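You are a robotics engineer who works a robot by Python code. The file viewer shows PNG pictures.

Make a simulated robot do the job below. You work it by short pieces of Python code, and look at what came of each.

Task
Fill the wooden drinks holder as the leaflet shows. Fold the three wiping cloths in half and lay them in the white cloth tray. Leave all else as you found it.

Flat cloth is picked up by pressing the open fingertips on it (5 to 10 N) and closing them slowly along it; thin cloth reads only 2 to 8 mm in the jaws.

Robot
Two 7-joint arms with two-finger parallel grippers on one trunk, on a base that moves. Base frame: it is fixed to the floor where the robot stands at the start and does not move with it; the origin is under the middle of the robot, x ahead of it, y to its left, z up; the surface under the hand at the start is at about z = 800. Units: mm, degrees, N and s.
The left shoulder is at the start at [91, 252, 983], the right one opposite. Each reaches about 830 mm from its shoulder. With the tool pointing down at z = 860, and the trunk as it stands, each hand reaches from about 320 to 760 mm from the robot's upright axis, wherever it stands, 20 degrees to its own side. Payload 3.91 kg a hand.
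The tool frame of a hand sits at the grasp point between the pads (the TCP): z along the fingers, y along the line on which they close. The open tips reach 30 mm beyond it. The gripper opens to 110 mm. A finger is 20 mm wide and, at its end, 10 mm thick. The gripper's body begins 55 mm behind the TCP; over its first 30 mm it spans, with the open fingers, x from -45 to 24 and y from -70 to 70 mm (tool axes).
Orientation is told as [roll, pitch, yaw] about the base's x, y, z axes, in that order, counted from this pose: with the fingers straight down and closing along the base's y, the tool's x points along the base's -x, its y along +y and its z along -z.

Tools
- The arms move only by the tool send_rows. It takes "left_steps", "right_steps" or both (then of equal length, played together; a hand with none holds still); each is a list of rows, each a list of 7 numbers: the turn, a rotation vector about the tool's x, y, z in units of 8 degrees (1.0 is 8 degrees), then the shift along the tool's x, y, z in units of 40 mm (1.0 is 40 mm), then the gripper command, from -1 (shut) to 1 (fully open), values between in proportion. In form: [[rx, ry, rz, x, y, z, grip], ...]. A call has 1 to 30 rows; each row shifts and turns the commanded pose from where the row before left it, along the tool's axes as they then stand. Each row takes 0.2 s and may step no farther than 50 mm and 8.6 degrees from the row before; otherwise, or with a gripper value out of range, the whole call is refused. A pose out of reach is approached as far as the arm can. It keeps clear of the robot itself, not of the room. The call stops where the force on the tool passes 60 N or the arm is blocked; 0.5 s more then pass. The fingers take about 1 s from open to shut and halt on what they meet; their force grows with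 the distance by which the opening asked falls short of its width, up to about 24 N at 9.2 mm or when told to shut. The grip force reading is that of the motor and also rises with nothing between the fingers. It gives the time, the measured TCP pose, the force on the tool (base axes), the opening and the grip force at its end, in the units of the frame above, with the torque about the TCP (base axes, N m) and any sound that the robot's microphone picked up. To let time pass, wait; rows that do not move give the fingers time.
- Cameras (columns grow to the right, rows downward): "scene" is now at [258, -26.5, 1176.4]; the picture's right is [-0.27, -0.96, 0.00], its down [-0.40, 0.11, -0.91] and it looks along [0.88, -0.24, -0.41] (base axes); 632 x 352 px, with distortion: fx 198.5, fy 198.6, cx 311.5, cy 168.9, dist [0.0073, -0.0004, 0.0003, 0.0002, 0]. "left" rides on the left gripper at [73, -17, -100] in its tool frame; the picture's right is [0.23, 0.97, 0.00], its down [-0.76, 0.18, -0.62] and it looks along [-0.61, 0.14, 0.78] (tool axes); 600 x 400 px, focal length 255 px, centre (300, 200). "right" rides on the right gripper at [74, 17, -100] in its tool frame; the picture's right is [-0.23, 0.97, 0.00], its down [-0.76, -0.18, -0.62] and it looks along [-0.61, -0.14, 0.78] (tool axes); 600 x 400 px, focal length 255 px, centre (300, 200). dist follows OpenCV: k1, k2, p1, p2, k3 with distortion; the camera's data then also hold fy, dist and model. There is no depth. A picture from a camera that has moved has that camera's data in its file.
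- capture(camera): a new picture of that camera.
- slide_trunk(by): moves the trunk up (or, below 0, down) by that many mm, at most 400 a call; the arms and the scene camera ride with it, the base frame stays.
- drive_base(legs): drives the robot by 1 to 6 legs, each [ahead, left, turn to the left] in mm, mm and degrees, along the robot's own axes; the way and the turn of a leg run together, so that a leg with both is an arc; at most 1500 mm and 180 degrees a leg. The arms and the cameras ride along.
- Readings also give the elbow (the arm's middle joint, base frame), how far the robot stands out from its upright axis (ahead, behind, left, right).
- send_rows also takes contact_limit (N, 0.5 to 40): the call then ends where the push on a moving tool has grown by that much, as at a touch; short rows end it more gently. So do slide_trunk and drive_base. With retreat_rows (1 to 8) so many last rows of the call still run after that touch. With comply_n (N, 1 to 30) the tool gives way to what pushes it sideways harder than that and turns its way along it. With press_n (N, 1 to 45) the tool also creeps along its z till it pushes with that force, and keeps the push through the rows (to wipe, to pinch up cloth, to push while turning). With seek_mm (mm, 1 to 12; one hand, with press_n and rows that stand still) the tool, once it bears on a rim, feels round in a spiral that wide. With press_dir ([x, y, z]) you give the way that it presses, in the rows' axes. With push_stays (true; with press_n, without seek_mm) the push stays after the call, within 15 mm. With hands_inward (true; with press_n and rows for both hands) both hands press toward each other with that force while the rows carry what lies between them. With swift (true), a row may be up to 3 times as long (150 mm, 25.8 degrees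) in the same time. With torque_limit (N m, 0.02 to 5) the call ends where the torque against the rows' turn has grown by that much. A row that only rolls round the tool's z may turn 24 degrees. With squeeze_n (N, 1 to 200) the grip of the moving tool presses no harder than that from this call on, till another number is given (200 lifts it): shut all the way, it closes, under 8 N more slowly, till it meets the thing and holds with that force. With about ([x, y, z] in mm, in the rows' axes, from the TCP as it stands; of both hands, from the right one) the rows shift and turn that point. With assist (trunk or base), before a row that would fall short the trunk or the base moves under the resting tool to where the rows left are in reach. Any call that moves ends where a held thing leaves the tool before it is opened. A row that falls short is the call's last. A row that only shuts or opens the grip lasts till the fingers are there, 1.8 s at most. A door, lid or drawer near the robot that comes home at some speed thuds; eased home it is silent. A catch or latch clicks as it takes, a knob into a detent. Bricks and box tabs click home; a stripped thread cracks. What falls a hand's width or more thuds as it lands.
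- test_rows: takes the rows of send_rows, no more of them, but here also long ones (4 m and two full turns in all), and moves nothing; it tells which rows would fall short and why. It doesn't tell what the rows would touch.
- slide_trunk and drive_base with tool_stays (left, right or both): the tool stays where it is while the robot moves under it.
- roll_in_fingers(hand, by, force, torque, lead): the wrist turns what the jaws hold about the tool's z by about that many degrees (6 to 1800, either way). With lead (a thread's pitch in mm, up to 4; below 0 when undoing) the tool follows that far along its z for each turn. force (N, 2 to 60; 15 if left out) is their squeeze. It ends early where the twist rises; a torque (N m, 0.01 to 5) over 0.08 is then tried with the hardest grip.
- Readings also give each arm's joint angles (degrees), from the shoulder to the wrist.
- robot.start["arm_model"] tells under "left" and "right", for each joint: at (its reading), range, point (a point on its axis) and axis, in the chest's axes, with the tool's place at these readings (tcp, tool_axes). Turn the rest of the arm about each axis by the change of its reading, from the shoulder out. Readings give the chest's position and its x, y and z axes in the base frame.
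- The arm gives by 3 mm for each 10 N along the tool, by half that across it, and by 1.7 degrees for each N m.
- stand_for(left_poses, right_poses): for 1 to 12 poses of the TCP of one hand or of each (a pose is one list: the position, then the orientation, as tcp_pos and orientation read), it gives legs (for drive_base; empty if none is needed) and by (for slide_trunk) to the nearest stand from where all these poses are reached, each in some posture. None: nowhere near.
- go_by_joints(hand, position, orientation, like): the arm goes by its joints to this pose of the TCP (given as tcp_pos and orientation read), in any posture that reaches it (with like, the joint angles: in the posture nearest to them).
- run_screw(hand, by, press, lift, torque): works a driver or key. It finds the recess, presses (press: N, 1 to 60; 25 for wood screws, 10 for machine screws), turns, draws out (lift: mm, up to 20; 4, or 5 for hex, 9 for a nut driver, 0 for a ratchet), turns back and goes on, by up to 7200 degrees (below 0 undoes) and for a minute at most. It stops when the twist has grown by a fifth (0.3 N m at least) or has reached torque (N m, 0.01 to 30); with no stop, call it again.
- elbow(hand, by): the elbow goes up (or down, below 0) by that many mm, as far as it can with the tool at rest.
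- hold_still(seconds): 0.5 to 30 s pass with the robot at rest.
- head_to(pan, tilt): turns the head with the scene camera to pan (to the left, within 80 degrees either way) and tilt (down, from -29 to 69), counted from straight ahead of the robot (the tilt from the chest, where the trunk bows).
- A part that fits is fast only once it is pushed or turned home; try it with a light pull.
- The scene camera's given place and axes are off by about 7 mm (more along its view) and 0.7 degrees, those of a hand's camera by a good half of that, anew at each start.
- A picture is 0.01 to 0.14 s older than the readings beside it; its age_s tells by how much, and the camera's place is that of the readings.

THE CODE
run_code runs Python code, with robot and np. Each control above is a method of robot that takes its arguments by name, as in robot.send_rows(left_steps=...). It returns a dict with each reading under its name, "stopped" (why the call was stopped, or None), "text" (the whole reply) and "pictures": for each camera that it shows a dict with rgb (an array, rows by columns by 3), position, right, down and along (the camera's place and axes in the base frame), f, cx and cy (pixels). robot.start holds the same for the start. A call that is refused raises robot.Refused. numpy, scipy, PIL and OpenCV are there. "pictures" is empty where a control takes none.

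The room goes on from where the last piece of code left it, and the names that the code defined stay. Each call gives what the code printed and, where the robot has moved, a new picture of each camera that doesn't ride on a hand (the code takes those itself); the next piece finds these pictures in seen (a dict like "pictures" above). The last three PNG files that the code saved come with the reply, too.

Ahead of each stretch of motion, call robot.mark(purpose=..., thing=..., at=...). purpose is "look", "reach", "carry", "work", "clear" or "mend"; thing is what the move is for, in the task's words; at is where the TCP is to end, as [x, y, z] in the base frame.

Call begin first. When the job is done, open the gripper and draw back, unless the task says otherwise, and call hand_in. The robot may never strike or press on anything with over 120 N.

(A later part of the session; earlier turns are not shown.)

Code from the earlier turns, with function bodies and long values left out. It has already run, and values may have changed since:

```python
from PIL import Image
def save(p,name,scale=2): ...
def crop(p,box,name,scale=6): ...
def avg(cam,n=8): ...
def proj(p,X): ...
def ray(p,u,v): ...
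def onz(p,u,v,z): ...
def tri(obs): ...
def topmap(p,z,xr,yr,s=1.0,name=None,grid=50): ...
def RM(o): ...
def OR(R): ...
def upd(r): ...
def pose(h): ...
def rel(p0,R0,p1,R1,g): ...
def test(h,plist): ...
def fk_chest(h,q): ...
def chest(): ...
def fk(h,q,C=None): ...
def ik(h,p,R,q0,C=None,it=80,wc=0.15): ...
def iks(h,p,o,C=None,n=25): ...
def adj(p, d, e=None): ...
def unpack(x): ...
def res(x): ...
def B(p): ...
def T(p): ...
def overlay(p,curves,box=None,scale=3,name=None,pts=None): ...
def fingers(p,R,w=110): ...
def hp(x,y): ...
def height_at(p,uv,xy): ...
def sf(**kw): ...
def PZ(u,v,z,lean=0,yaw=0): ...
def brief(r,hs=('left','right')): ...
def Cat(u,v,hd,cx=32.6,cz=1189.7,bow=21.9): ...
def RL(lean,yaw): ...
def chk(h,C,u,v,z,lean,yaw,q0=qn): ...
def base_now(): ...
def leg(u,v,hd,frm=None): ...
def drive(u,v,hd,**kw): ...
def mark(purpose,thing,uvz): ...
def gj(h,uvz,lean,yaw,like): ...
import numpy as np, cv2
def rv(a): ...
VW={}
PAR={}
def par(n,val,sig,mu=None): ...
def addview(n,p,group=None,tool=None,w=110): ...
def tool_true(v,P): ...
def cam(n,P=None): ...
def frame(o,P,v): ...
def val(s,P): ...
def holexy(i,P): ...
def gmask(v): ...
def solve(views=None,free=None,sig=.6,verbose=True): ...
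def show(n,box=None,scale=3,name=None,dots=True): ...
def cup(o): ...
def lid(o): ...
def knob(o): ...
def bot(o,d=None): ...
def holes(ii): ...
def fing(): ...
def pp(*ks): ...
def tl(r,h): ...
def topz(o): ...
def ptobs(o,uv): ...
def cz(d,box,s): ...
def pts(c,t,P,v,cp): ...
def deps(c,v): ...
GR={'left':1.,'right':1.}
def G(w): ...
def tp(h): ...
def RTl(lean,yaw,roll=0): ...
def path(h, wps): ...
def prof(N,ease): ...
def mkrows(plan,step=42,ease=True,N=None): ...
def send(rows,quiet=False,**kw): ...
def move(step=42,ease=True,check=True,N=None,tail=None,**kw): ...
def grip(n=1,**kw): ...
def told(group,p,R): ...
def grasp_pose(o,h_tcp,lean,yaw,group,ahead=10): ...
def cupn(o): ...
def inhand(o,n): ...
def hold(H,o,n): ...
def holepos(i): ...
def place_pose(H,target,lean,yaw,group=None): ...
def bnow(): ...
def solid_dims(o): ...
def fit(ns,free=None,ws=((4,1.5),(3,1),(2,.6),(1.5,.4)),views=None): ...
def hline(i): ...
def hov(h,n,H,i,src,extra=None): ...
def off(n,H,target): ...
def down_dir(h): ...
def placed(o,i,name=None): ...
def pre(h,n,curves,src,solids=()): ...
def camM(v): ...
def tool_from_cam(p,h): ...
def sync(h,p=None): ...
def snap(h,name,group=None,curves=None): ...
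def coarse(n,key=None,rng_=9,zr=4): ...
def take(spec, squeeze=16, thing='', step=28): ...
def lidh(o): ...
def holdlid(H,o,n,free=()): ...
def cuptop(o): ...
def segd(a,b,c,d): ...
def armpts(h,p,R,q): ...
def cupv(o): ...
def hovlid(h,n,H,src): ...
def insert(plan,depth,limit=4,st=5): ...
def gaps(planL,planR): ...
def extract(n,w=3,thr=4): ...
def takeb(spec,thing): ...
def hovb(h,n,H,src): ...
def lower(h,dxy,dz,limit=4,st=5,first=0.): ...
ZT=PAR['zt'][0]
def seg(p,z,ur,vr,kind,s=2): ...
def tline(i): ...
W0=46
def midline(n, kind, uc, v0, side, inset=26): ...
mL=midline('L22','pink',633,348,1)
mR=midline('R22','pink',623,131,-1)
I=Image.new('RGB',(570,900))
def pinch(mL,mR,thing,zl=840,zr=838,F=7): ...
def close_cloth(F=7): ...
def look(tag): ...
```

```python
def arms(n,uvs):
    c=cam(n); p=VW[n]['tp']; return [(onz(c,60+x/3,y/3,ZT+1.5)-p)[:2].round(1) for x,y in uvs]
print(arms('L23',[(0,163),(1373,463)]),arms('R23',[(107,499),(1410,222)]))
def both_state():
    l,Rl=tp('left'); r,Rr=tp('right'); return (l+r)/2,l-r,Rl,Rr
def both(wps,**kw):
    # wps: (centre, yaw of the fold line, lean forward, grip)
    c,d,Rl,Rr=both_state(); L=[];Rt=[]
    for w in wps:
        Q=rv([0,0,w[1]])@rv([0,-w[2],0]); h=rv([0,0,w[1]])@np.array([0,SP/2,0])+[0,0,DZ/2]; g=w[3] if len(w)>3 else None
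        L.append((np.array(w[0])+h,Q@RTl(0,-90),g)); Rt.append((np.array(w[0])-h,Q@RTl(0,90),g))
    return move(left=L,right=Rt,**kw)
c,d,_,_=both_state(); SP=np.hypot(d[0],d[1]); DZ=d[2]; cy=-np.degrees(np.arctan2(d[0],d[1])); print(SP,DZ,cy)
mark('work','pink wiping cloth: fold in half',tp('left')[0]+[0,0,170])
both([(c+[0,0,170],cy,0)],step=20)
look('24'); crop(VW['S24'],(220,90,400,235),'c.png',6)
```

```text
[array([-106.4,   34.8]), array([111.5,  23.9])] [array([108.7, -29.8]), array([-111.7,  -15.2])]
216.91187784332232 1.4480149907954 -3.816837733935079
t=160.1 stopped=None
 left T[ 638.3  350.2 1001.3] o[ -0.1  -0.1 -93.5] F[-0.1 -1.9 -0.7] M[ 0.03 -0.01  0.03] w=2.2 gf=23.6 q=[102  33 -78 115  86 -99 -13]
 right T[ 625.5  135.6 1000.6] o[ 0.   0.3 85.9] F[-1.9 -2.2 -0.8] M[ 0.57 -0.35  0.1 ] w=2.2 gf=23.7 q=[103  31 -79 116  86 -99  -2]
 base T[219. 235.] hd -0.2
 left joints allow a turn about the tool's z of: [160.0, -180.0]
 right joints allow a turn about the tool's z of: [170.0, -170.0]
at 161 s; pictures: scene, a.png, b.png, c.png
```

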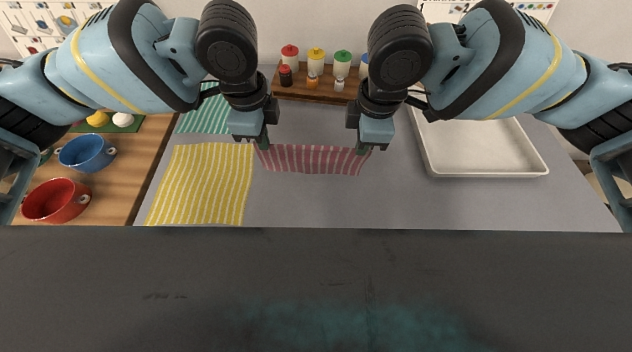

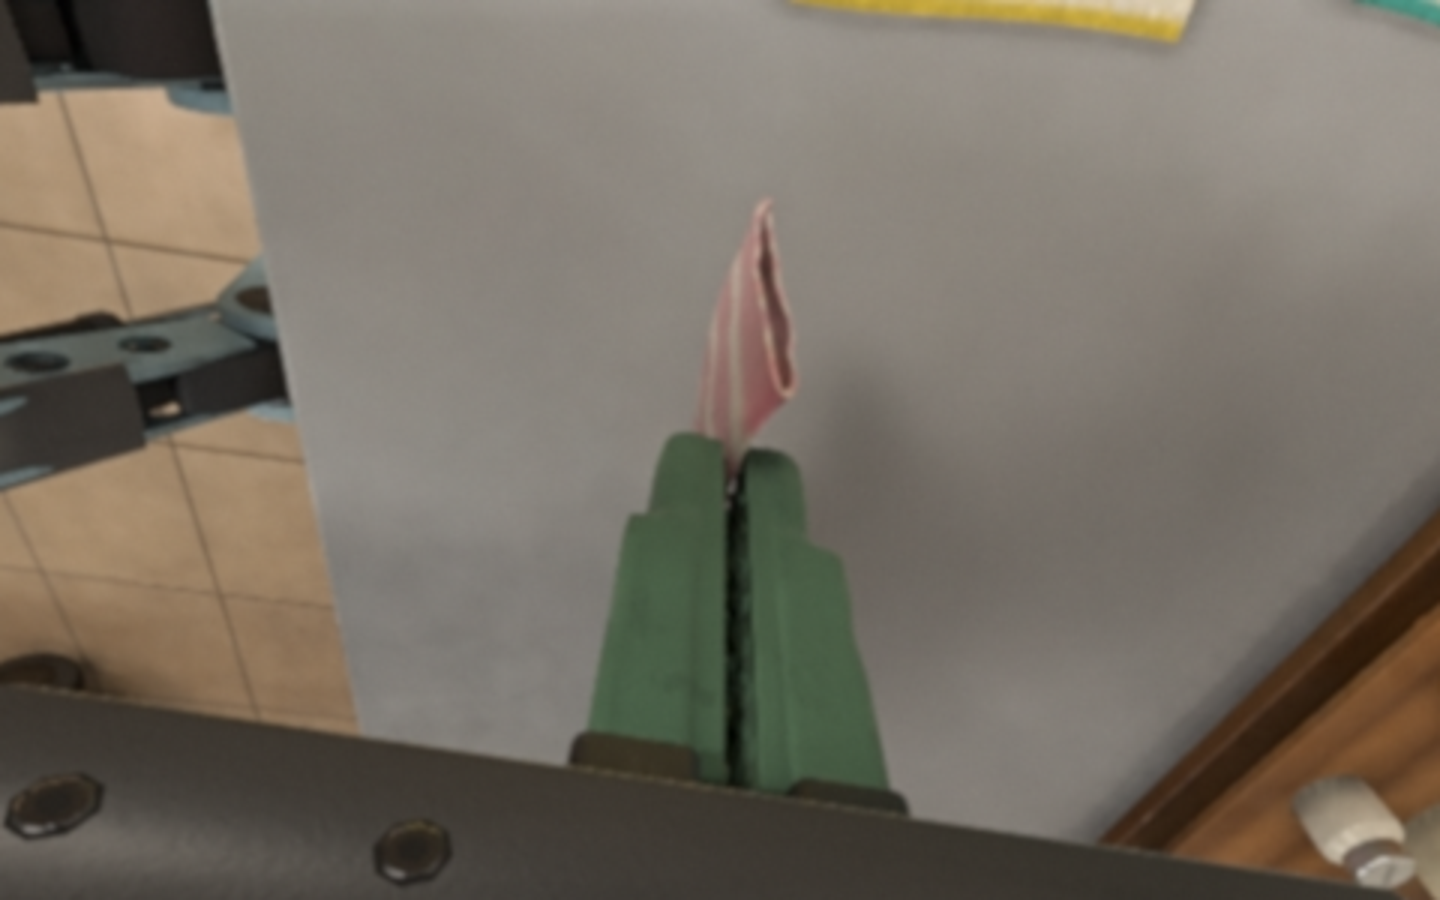

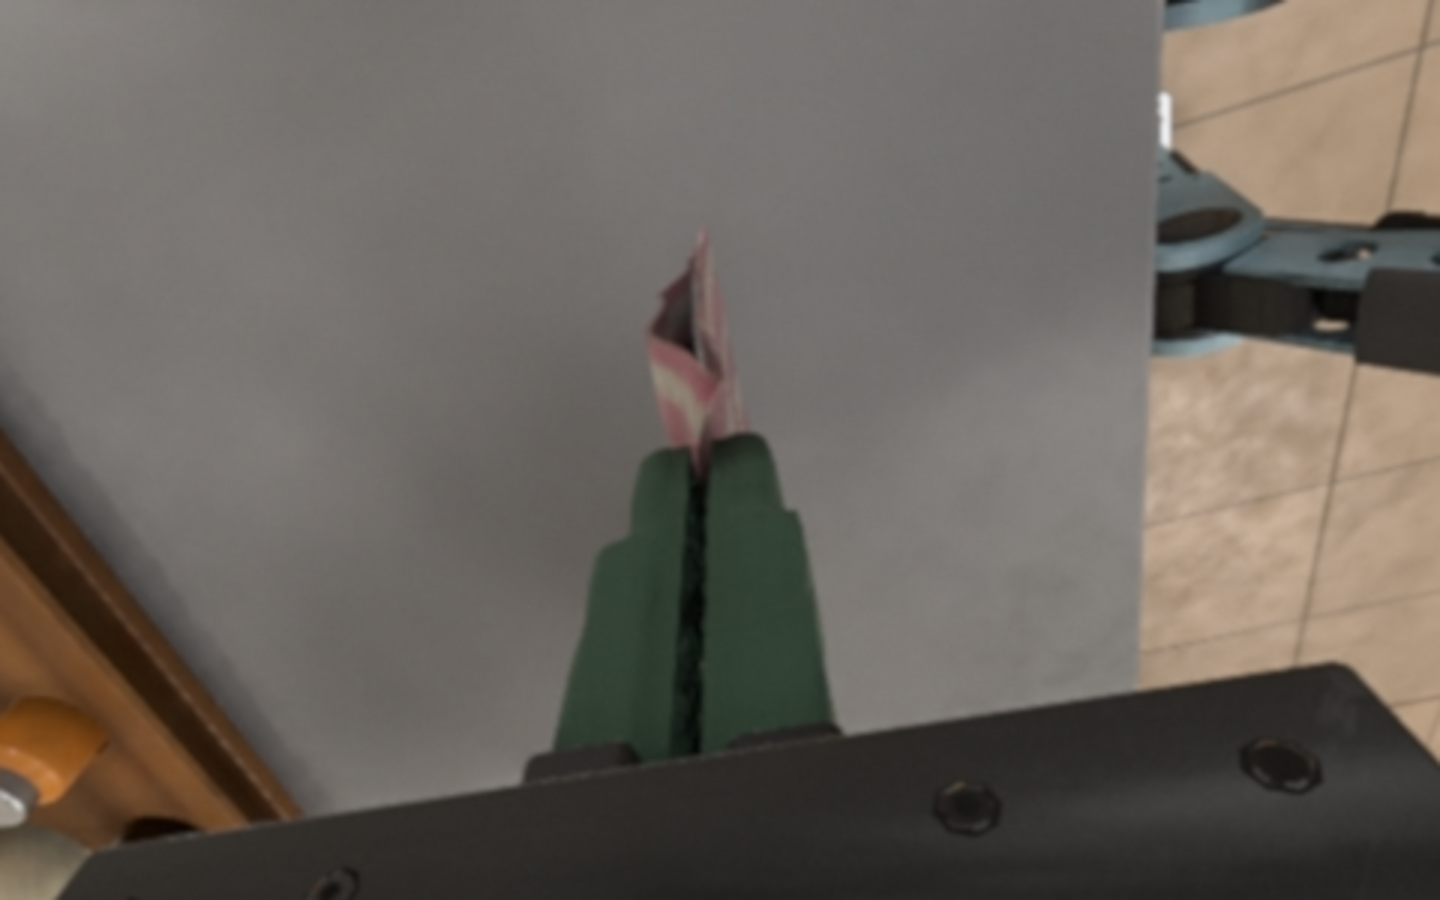

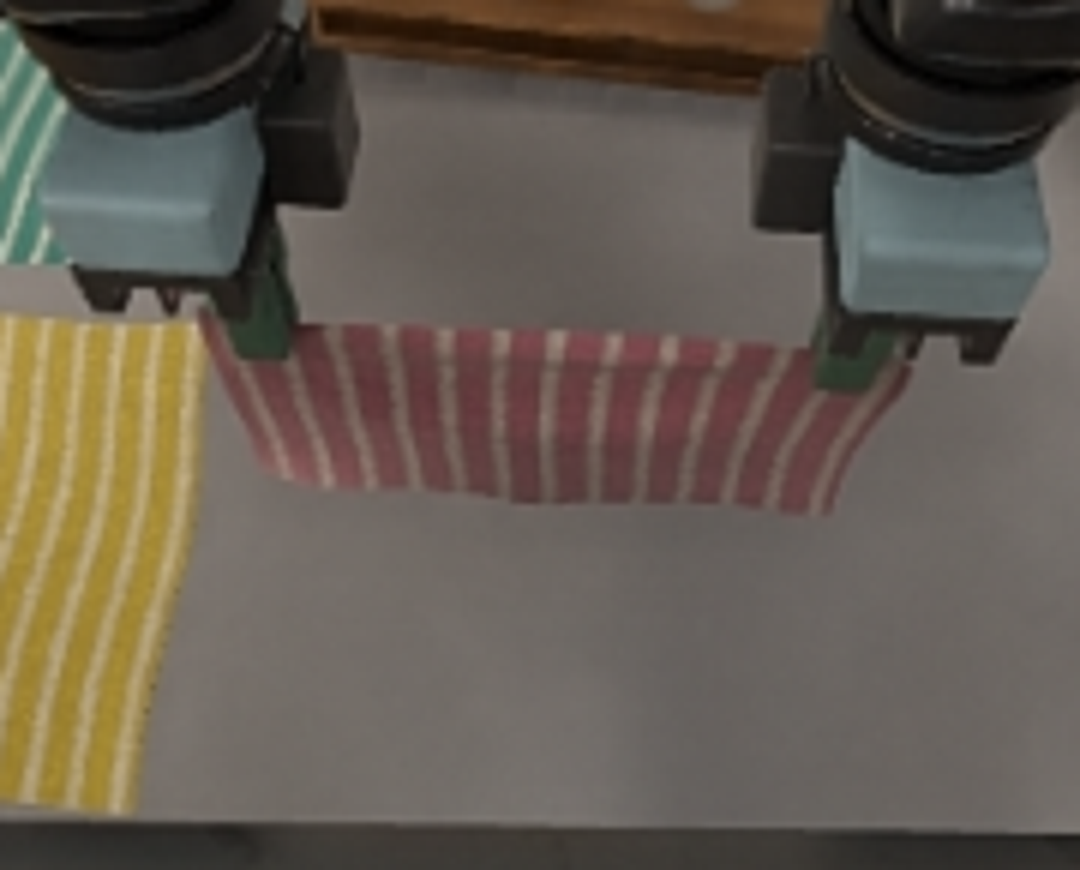

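```python
TS=np.array([325,-205,0.]); sh=TS-bnow()
tgt=np.array([905,-260.5,1003])
mark('carry','pink wiping cloth to the cloth tray',tgt+[0,108,0])
both([(tgt-sh,0.5,0)],step=32)
drive(325,-205,0)
look('25'); crop(VW['S25'],(180,50,480,235),'c.png',4)
```

```text
t=163.4 stopped=None
 left T[ 797.4  286.4 1004.3] o[  0.1   0.4 -89.9] F[-0.4  0.2  0. ] M[-0.   -0.07 -0.01] w=2.2 gf=24.3 q=[106  10 -79  66  81 -98 -34]
 right T[ 799.1   70.4 1001.6] o[-0.1 -0.1 90.5] F[-2.  -3.8 -0.6] M[ 0.56 -0.35  0.09] w=2.2 gf=23.3 q=[106  27 -79  77  83 -96 -42]
 base T[219. 235.] hd -0.2
 left joints allow a turn about the tool's z of: [130.0, -210.0]
 right joints allow a turn about the tool's z of: [220.0, -130.0]
t=168.0 stopped=None
 left T[ 903.6 -149.2 1004.1] o[  0.1   0.4 -89.7] F[ 0.  -0.3 -0.4] M[ 0.05 -0.01 -0.01] w=2.2 gf=24.0 q=[106  10 -79  66  81 -98 -35]
 right T[ 905.6 -364.6 1001.6] o[-0.1 -0.2 90.6] F[-1.8 -3.8 -0.6] M[ 0.54 -0.32  0.08] w=2.2 gf=23.2 q=[106  27 -79  77  83 -97 -42]
 base T[ 320. -198.] hd 0.0
at 168 s; pictures: scene, a.png, b.png, c.png
```

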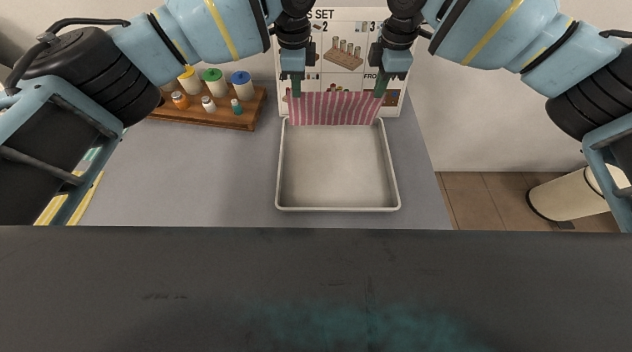

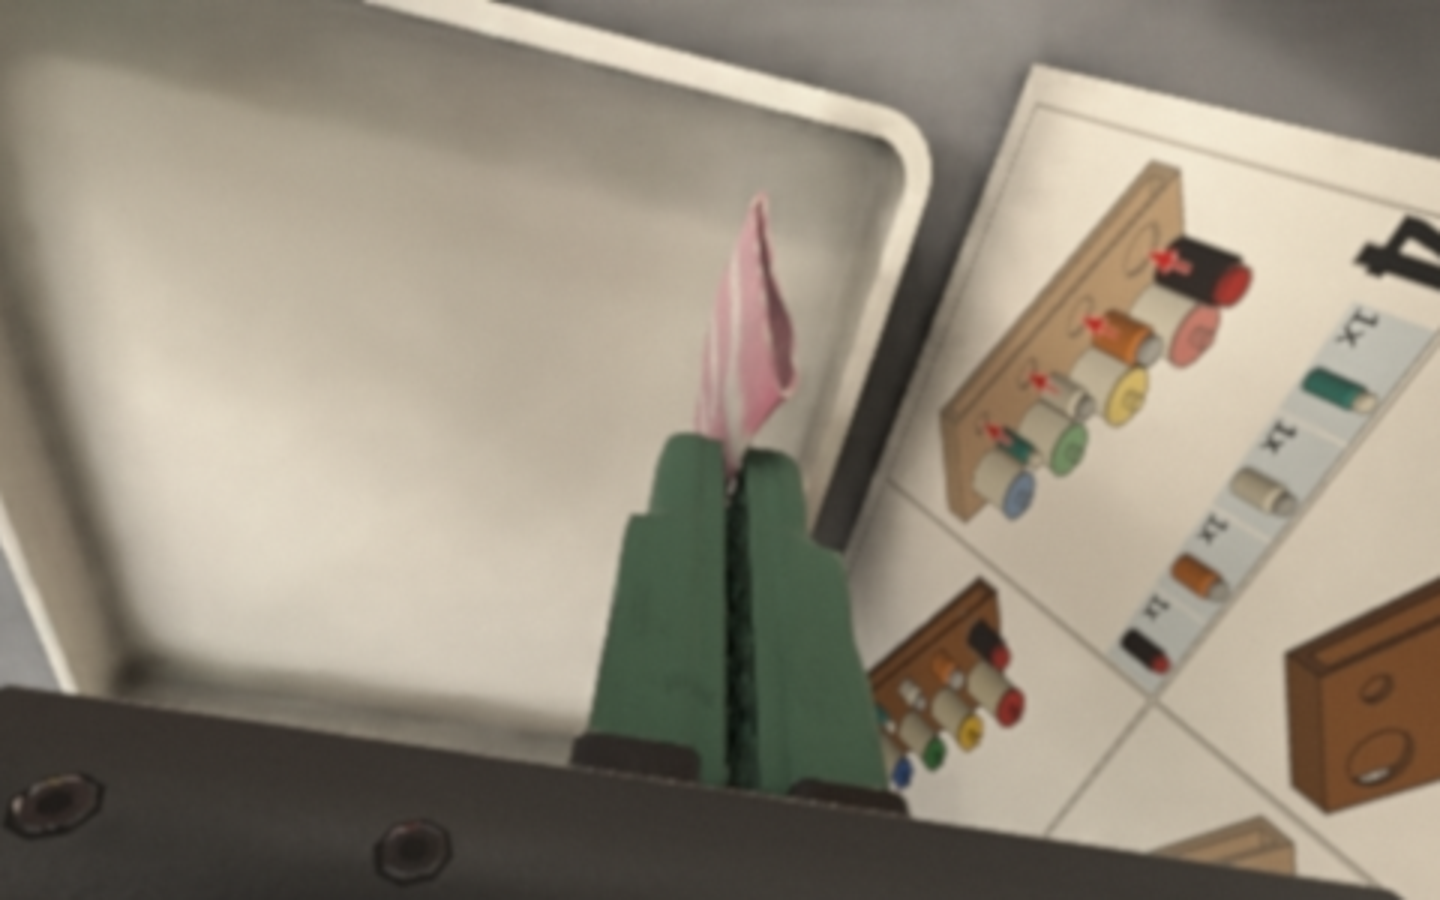

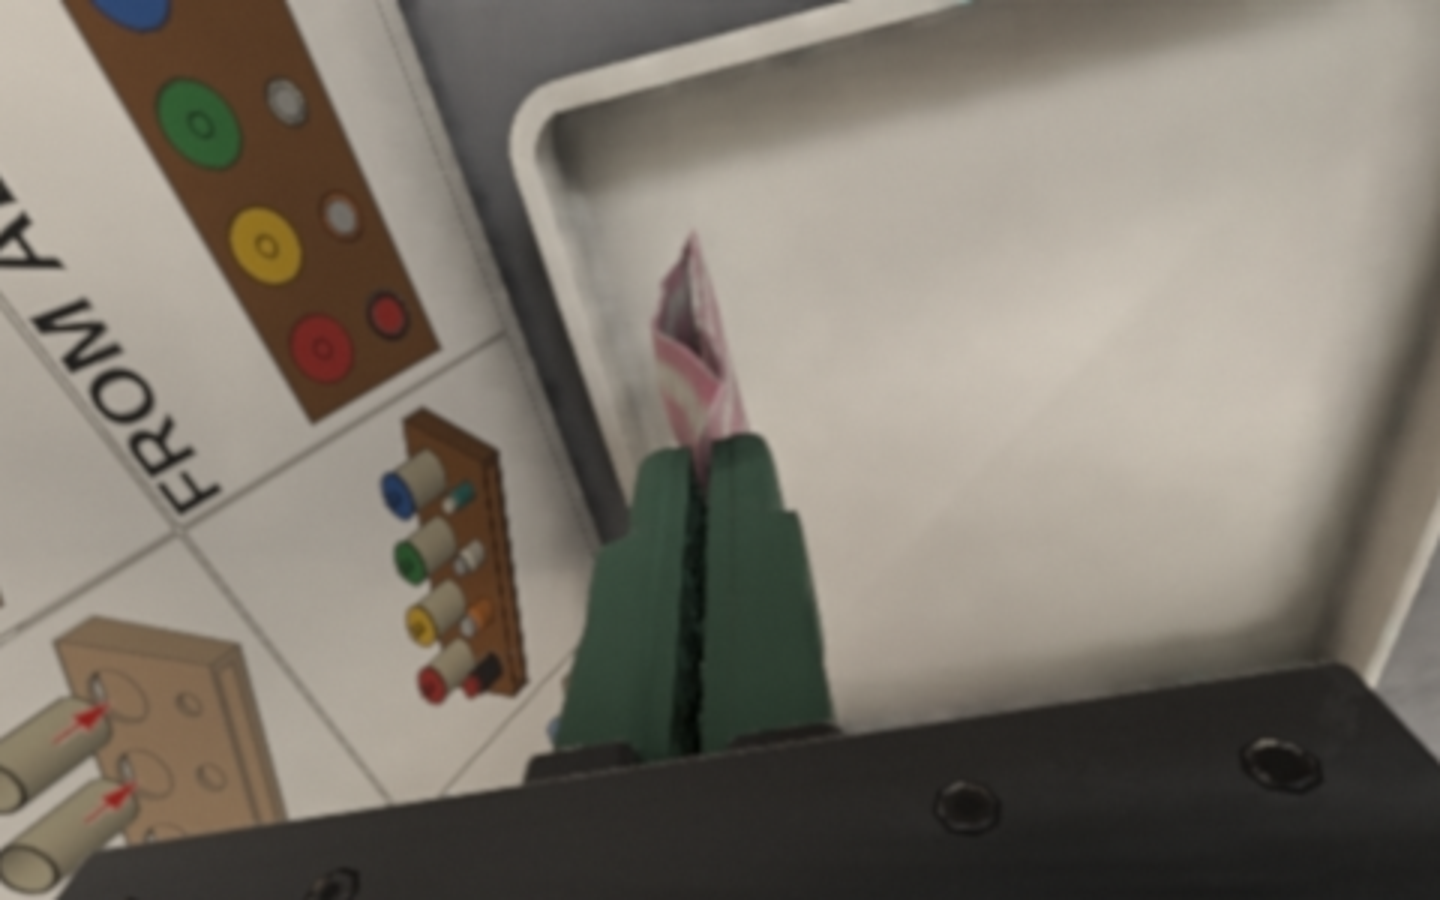

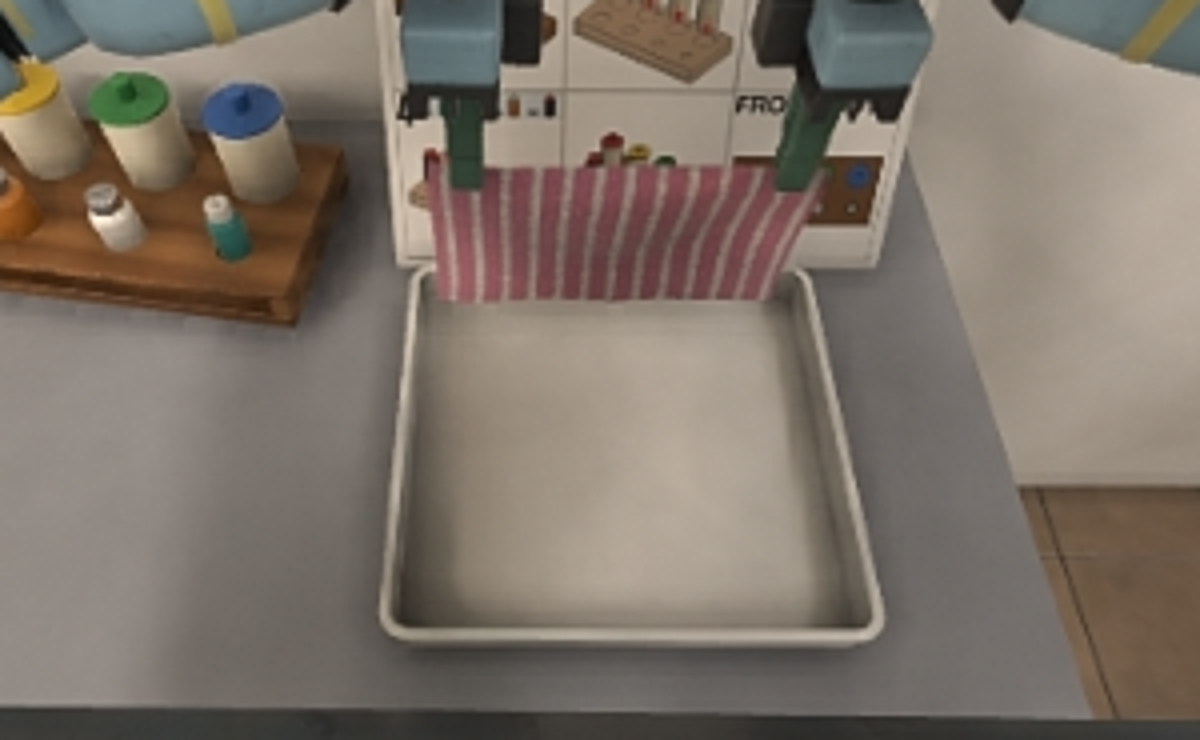

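```python
def tipw(u,z,lean,v,g=None):
    return (np.array([u-30*np.sin(np.radians(lean)),v,z+30*np.cos(np.radians(lean))]),0.5,lean,g)
def lay(u0,zf,v,thing,Lh=110):
    w=[tipw(u0+9,zf+Lh+14,0,v),tipw(u0-8,zf+Lh-7,4,v),tipw(u0-56,zf+Lh-53,17,v),tipw(u0-101,zf+19,28,v),tipw(u0-116,zf+13,30,v)]
    mark('carry',thing,w[-1][0]+[0,108,0])
    return both(w,step=16)
lay(924,809,-262,'pink wiping cloth into the cloth tray')
look('26'); crop(VW['S26'],(250,80,430,225),'c.png',6)
```

```text
t=171.7 stopped=None
 left T[ 792.7 -153.6  848.7] o[ 29.7   0.  -89.5] F[-0.8 -0.2 -0.4] M[ 0.04 -0.08  0.01] w=2.2 gf=24.3 q=[ 89  22 -96 108  36 -84   3]
 right T[ 793.8 -368.6  847.2] o[-30.2   0.1  90.4] F[-3.2 -4.2  0.7] M[ 0.54 -0.42  0.44] w=2.2 gf=23.4 q=[ 84  44 -91 119  33 -77  -8]
 base T[ 320. -198.] hd 0.0
 left joints allow a turn about the tool's z of: [210.0, -230.0]
 right joints allow a turn about the tool's z of: [250.0, -200.0]
at 172 s; pictures: scene, a.png, b.png, c.png
```

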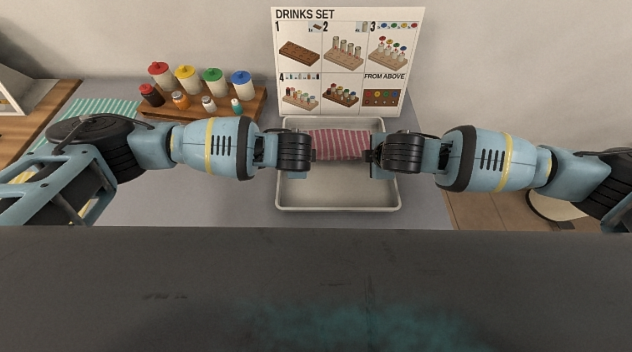

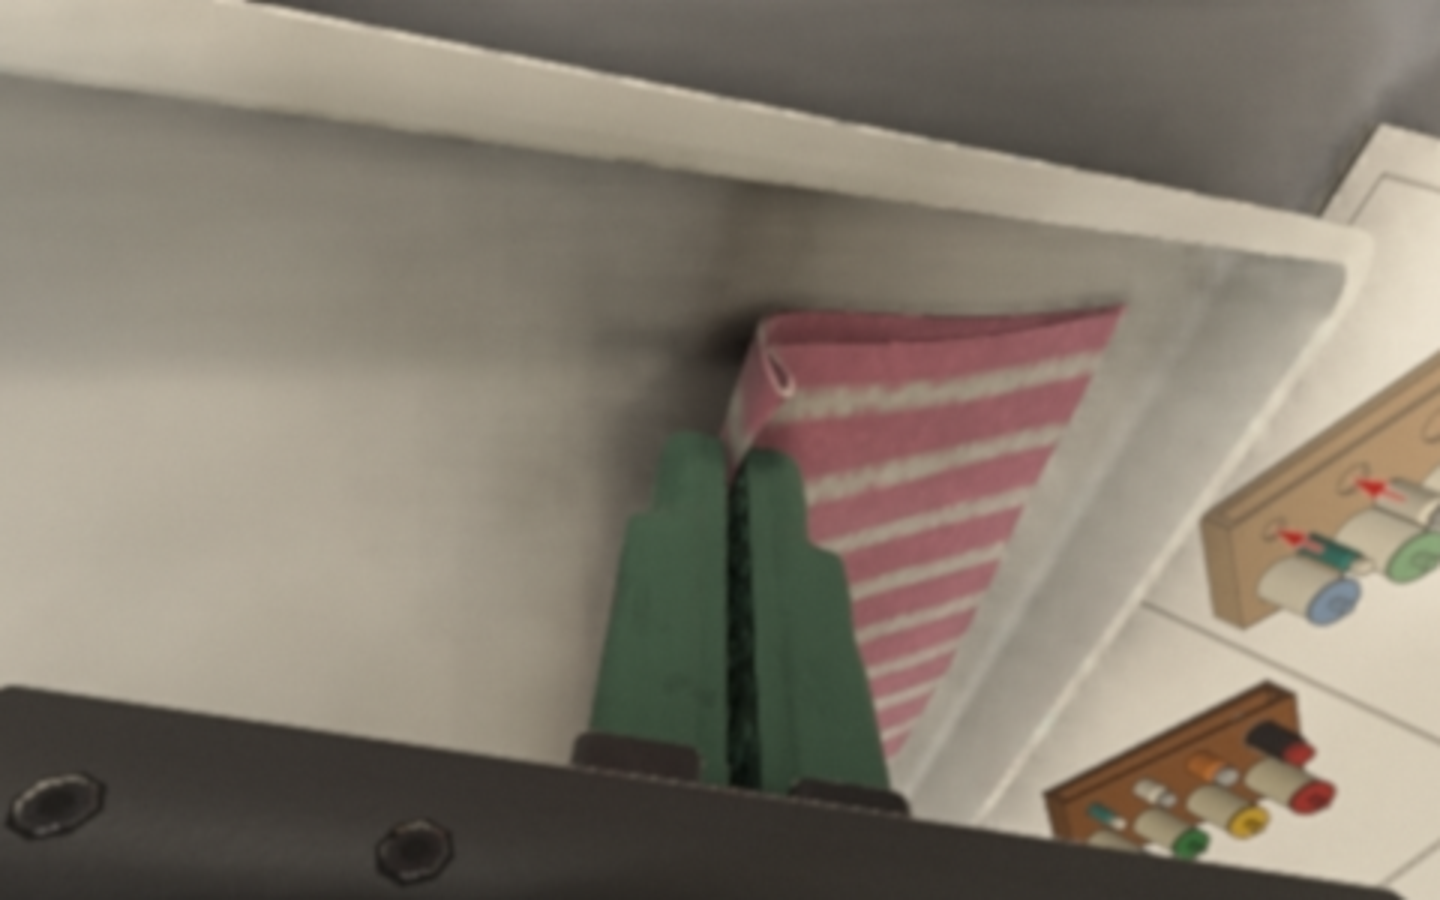

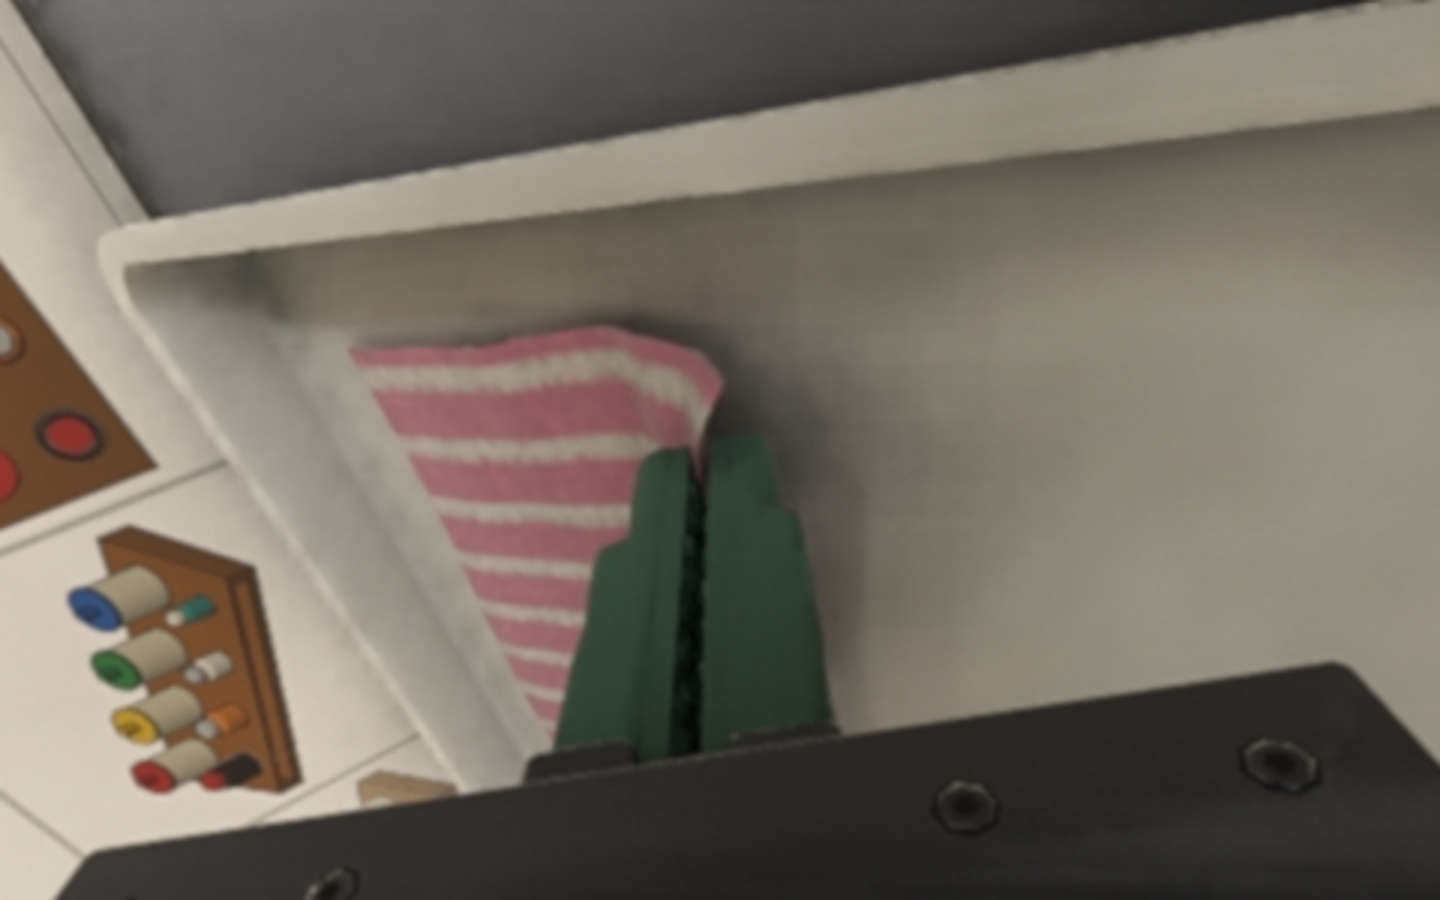

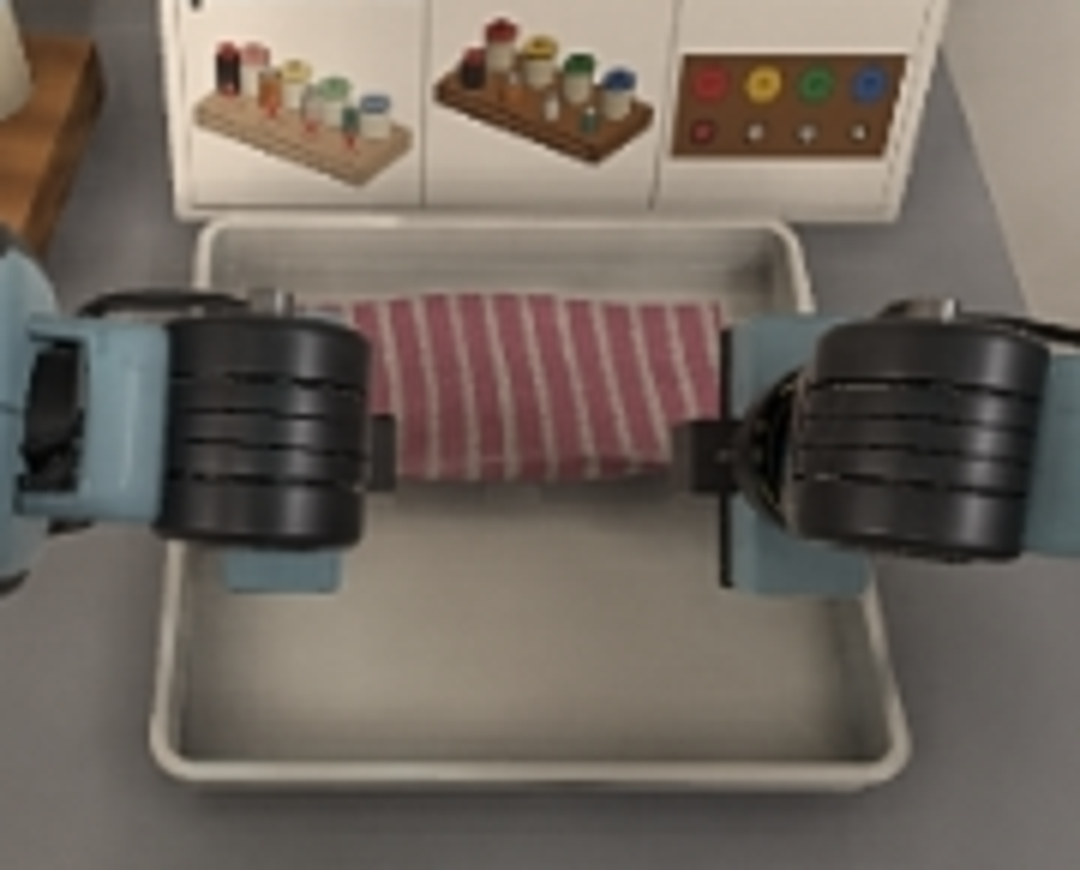

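```python
def release(thing):
    c,d,_,_=both_state(); mark('clear',thing,tp('left')[0]+[-40,0,20])
    grip(left=G(14),right=G(14))
    return c
def leave(c,readyL,readyR,thing,at):
    l,Rl=tp('left'); r,Rr=tp('right')
    move(left=[(l+[-22,0,-1],),(l+[-36,0,18],)],right=[(r+[-22,0,-1],),(r+[-36,0,18],)],step=12,ease=False)
    mark('reach',thing,at); l,Rl=tp('left'); r,Rr=tp('right')
    planL=[(l+[-8,5,55],None,G(20)),readyL]; planR=[(r+[-8,5,55],None,G(20)),readyR]
    g=gaps(planL,planR); assert min(g)>180,g
    move(left=planL,right=planR,step=40)
YS=np.array([190,380,0.]); sh=bnow()-YS
c=release('pink wiping cloth')
leave(c,(np.array([628,656,935])+sh,RTl(0,-89),G(W0)),(np.array([632,440,933])+sh,RTl(0,91),G(W0)),'yellow wiping cloth',[628,656,835])
look('27'); crop(VW['S27'],(250,80,430,225),'c.png',6)
```

```text
t=172.2 stopped=None
 left T[ 792.4 -153.5  848.6] o[ 30.    0.  -89.5] F[-0.7  0.  -0.2] M[ 0.01 -0.09  0.  ] w=14.3 gf=0.1 q=[ 89  22 -96 109  35 -84   3]
 right T[ 793.5 -368.7  847.4] o[-30.2   0.1  90.4] F[-3.2 -4.2  0.7] M[ 0.53 -0.44  0.43] w=14.3 gf=0.1 q=[ 84  44 -91 119  33 -77  -8]
 base T[ 320. -198.] hd 0.0
 left_mean force: [-0.52, 0.12, -0.51]
 right_mean force: [-4.6, -2.55, 0.68]
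 left joints allow a turn about the tool's z of: [210.0, -230.0]
 right joints allow a turn about the tool's z of: [250.0, -200.0]
t=173.4 stopped=None
 left T[ 755.5 -153.3  866.3] o[ 30.   -0.1 -89.5] F[-0.1 -0.   0.1] M[ 0.02 -0.    0.  ] w=14.3 gf=0.1 q=[ 90  22 -96 117  35 -90   8]
 right T[ 757.5 -368.9  866. ] o[-30.2   0.1  90.5] F[-3.2 -4.2  0.7] M[ 0.52 -0.43  0.43] w=14.3 gf=0.1 q=[ 85  46 -92 127  32 -82  -4]
 base T[ 320. -198.] hd 0.0
 left joints allow a turn about the tool's z of: [220.0, -230.0]
 right joints allow a turn about the tool's z of: [250.0, -210.0]
t=176.0 stopped=None
 left T[757.8  77.7 935.8] o[  0.1  -0.1 -89.1] F[-0.6  0.3 -0.2] M[-0.03 -0.09  0.  ] w=46.2 gf=0.0 q=[ 94  58 -80 116  80 -90 -32]
 right T[ 761.8 -138.6  933. ] o[ 0.  -0.2 90.9] F[-1.9 -3.9 -0.6] M[ 0.55 -0.32  0.1 ] w=44.5 gf=0.0 q=[ 95   3 -81  88  73 -97  -8]
 base T[ 320. -198.] hd 0.0
 left joints allow a turn about the tool's z of: [140.0, -200.0]
 right joints allow a turn about the tool's z of: [190.0, -160.0]
at 176 s; pictures: scene, a.png, b.png, c.png
```

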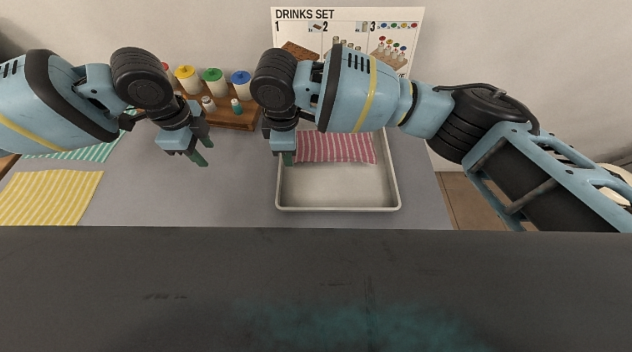

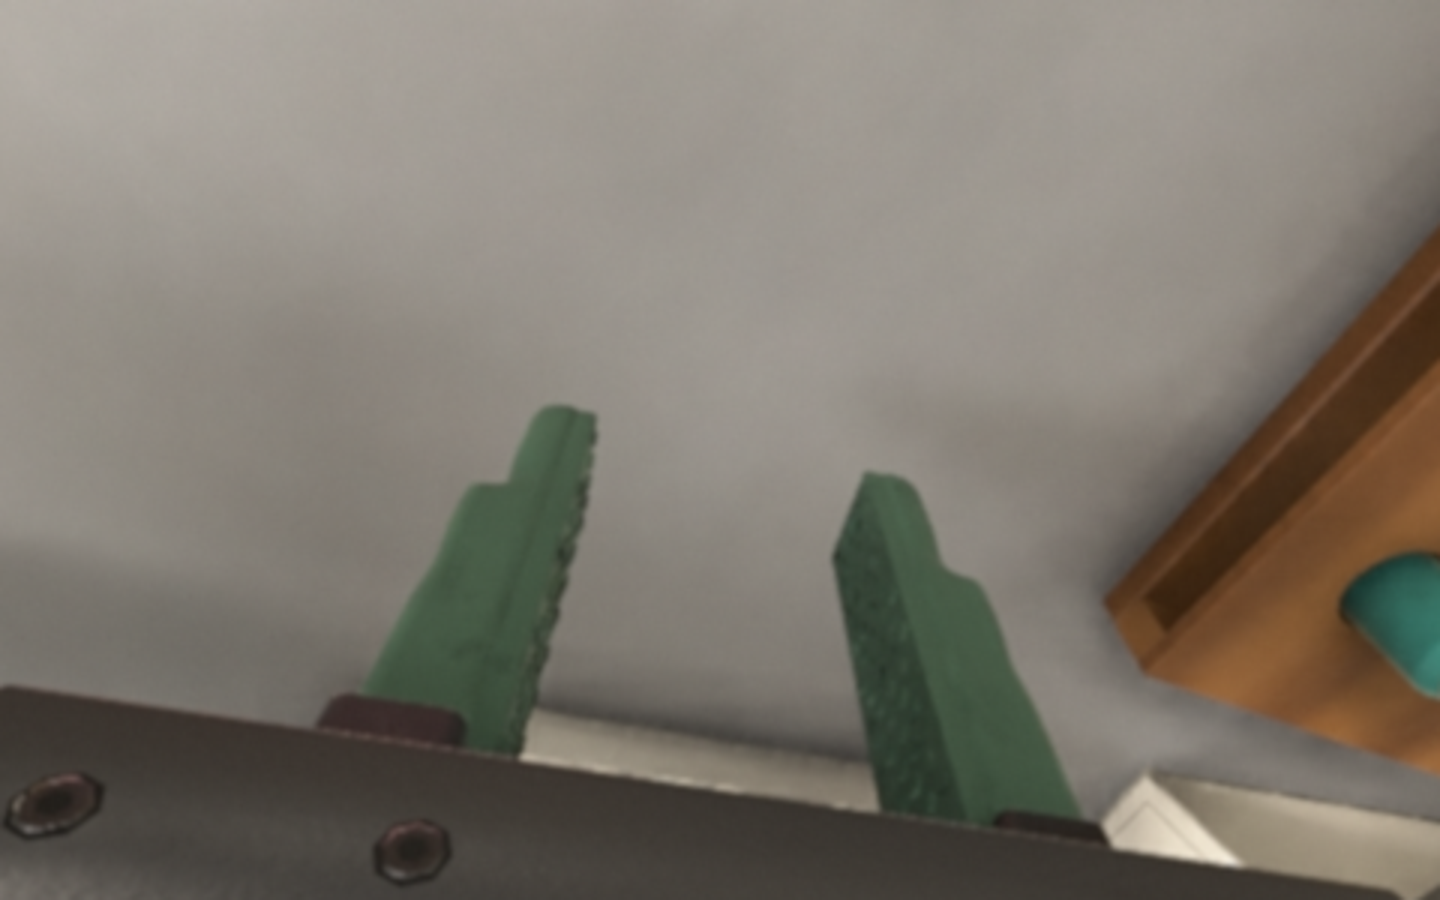

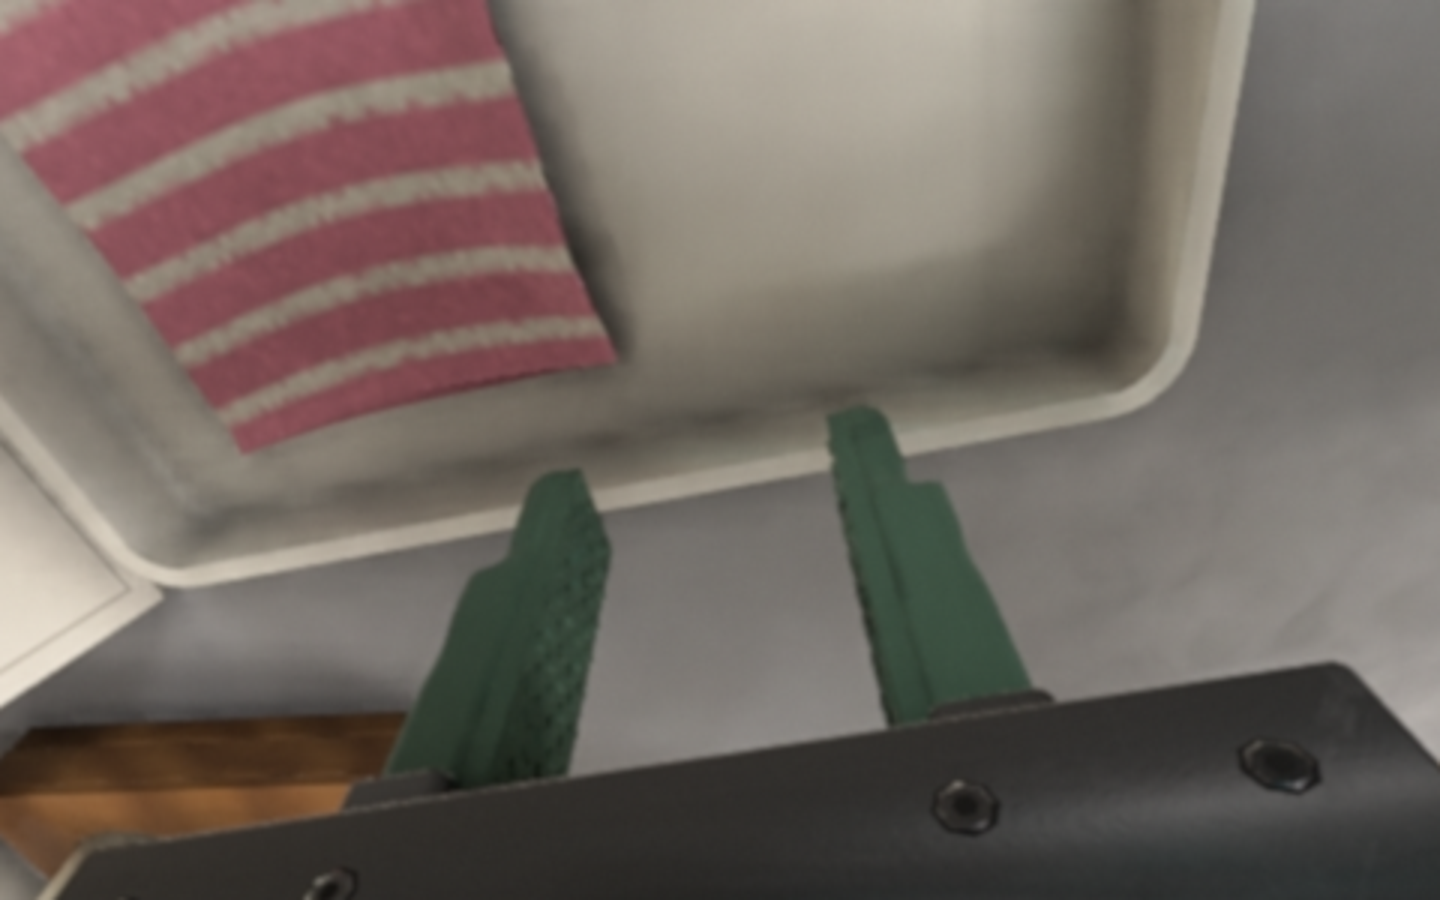

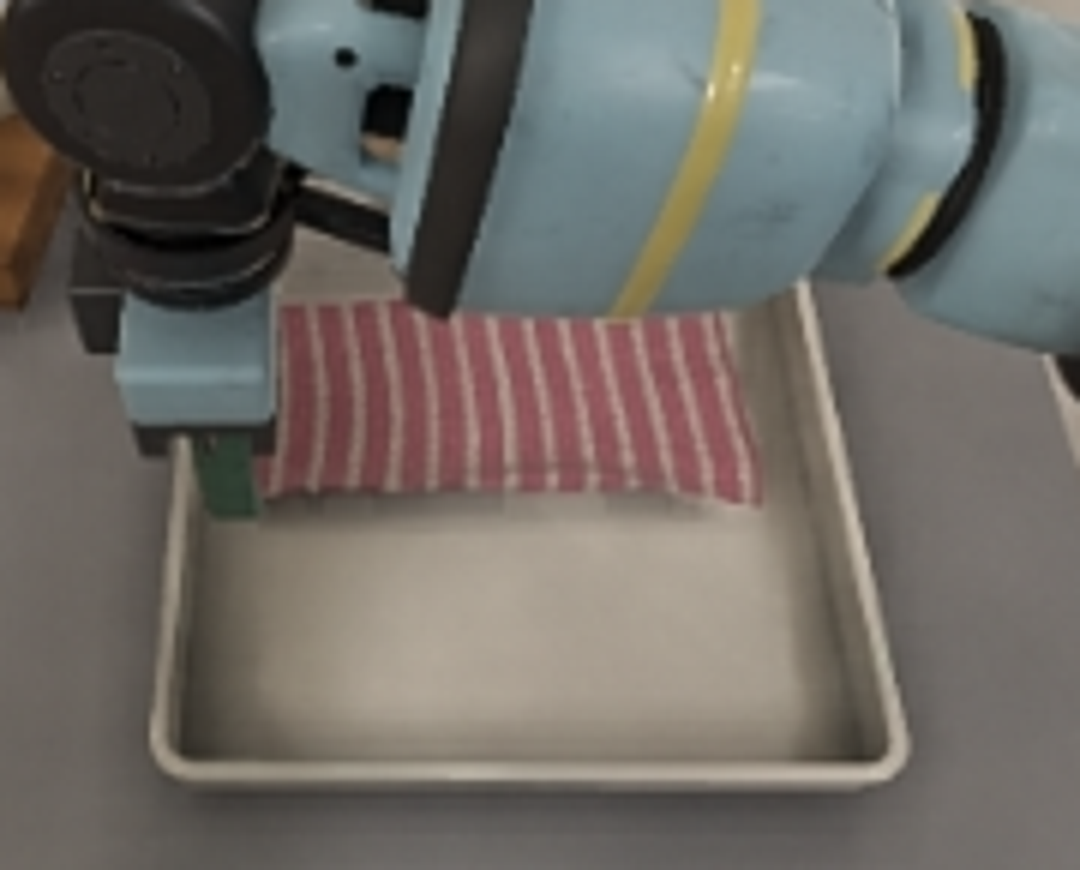

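```python
topmap(cam('S27'),ZT+9,(620,980),(-440,-80),2.5,'c.png',25)
drive(190,380,0)
pre('left','L28',fing(),'L22'); pre('right','R28',fing(),'R22'); snap('scene','S28')
mL=midline('L28','yellow',626,656,1); mR=midline('R28','yellow',630,440,-1); print(mL,mR)
I=Image.new('RGB',(570,900)); I.paste(Image.open('m1.png'),(0,0)); I.paste(Image.open('m-1.png'),(285,0)); I.save('a.png'); save(VW['L28'],'b.png')
Image.open('c.png').save('d.png')
```

```text
t=181.7 stopped=None
 left T[634.3 661.9 936. ] o[  0.1   0.  -89.3] F[-0.4 -0.1  0.1] M[ 0.02 -0.07  0.01] w=46.2 gf=0.0 q=[ 94  58 -80 116  80 -90 -32]
 right T[637.5 445.3 932.9] o[ 0.  -0.2 90.6] F[-2.1 -4.  -0.5] M[ 0.56 -0.34  0.1 ] w=44.5 gf=0.1 q=[ 95   3 -81  88  73 -97  -8]
 base T[200. 388.] hd -0.1
L28 edge v 688.0 near 502.0 far 757.3 mid 629.7 len 255.3
R28 edge v 417.7 near 505.0 far 761.0 mid 633.0 len 256.0
[629.66666667 662.        ] [633.         443.66666667]
at 182 s; pictures: scene, a.png, b.png, d.png
```

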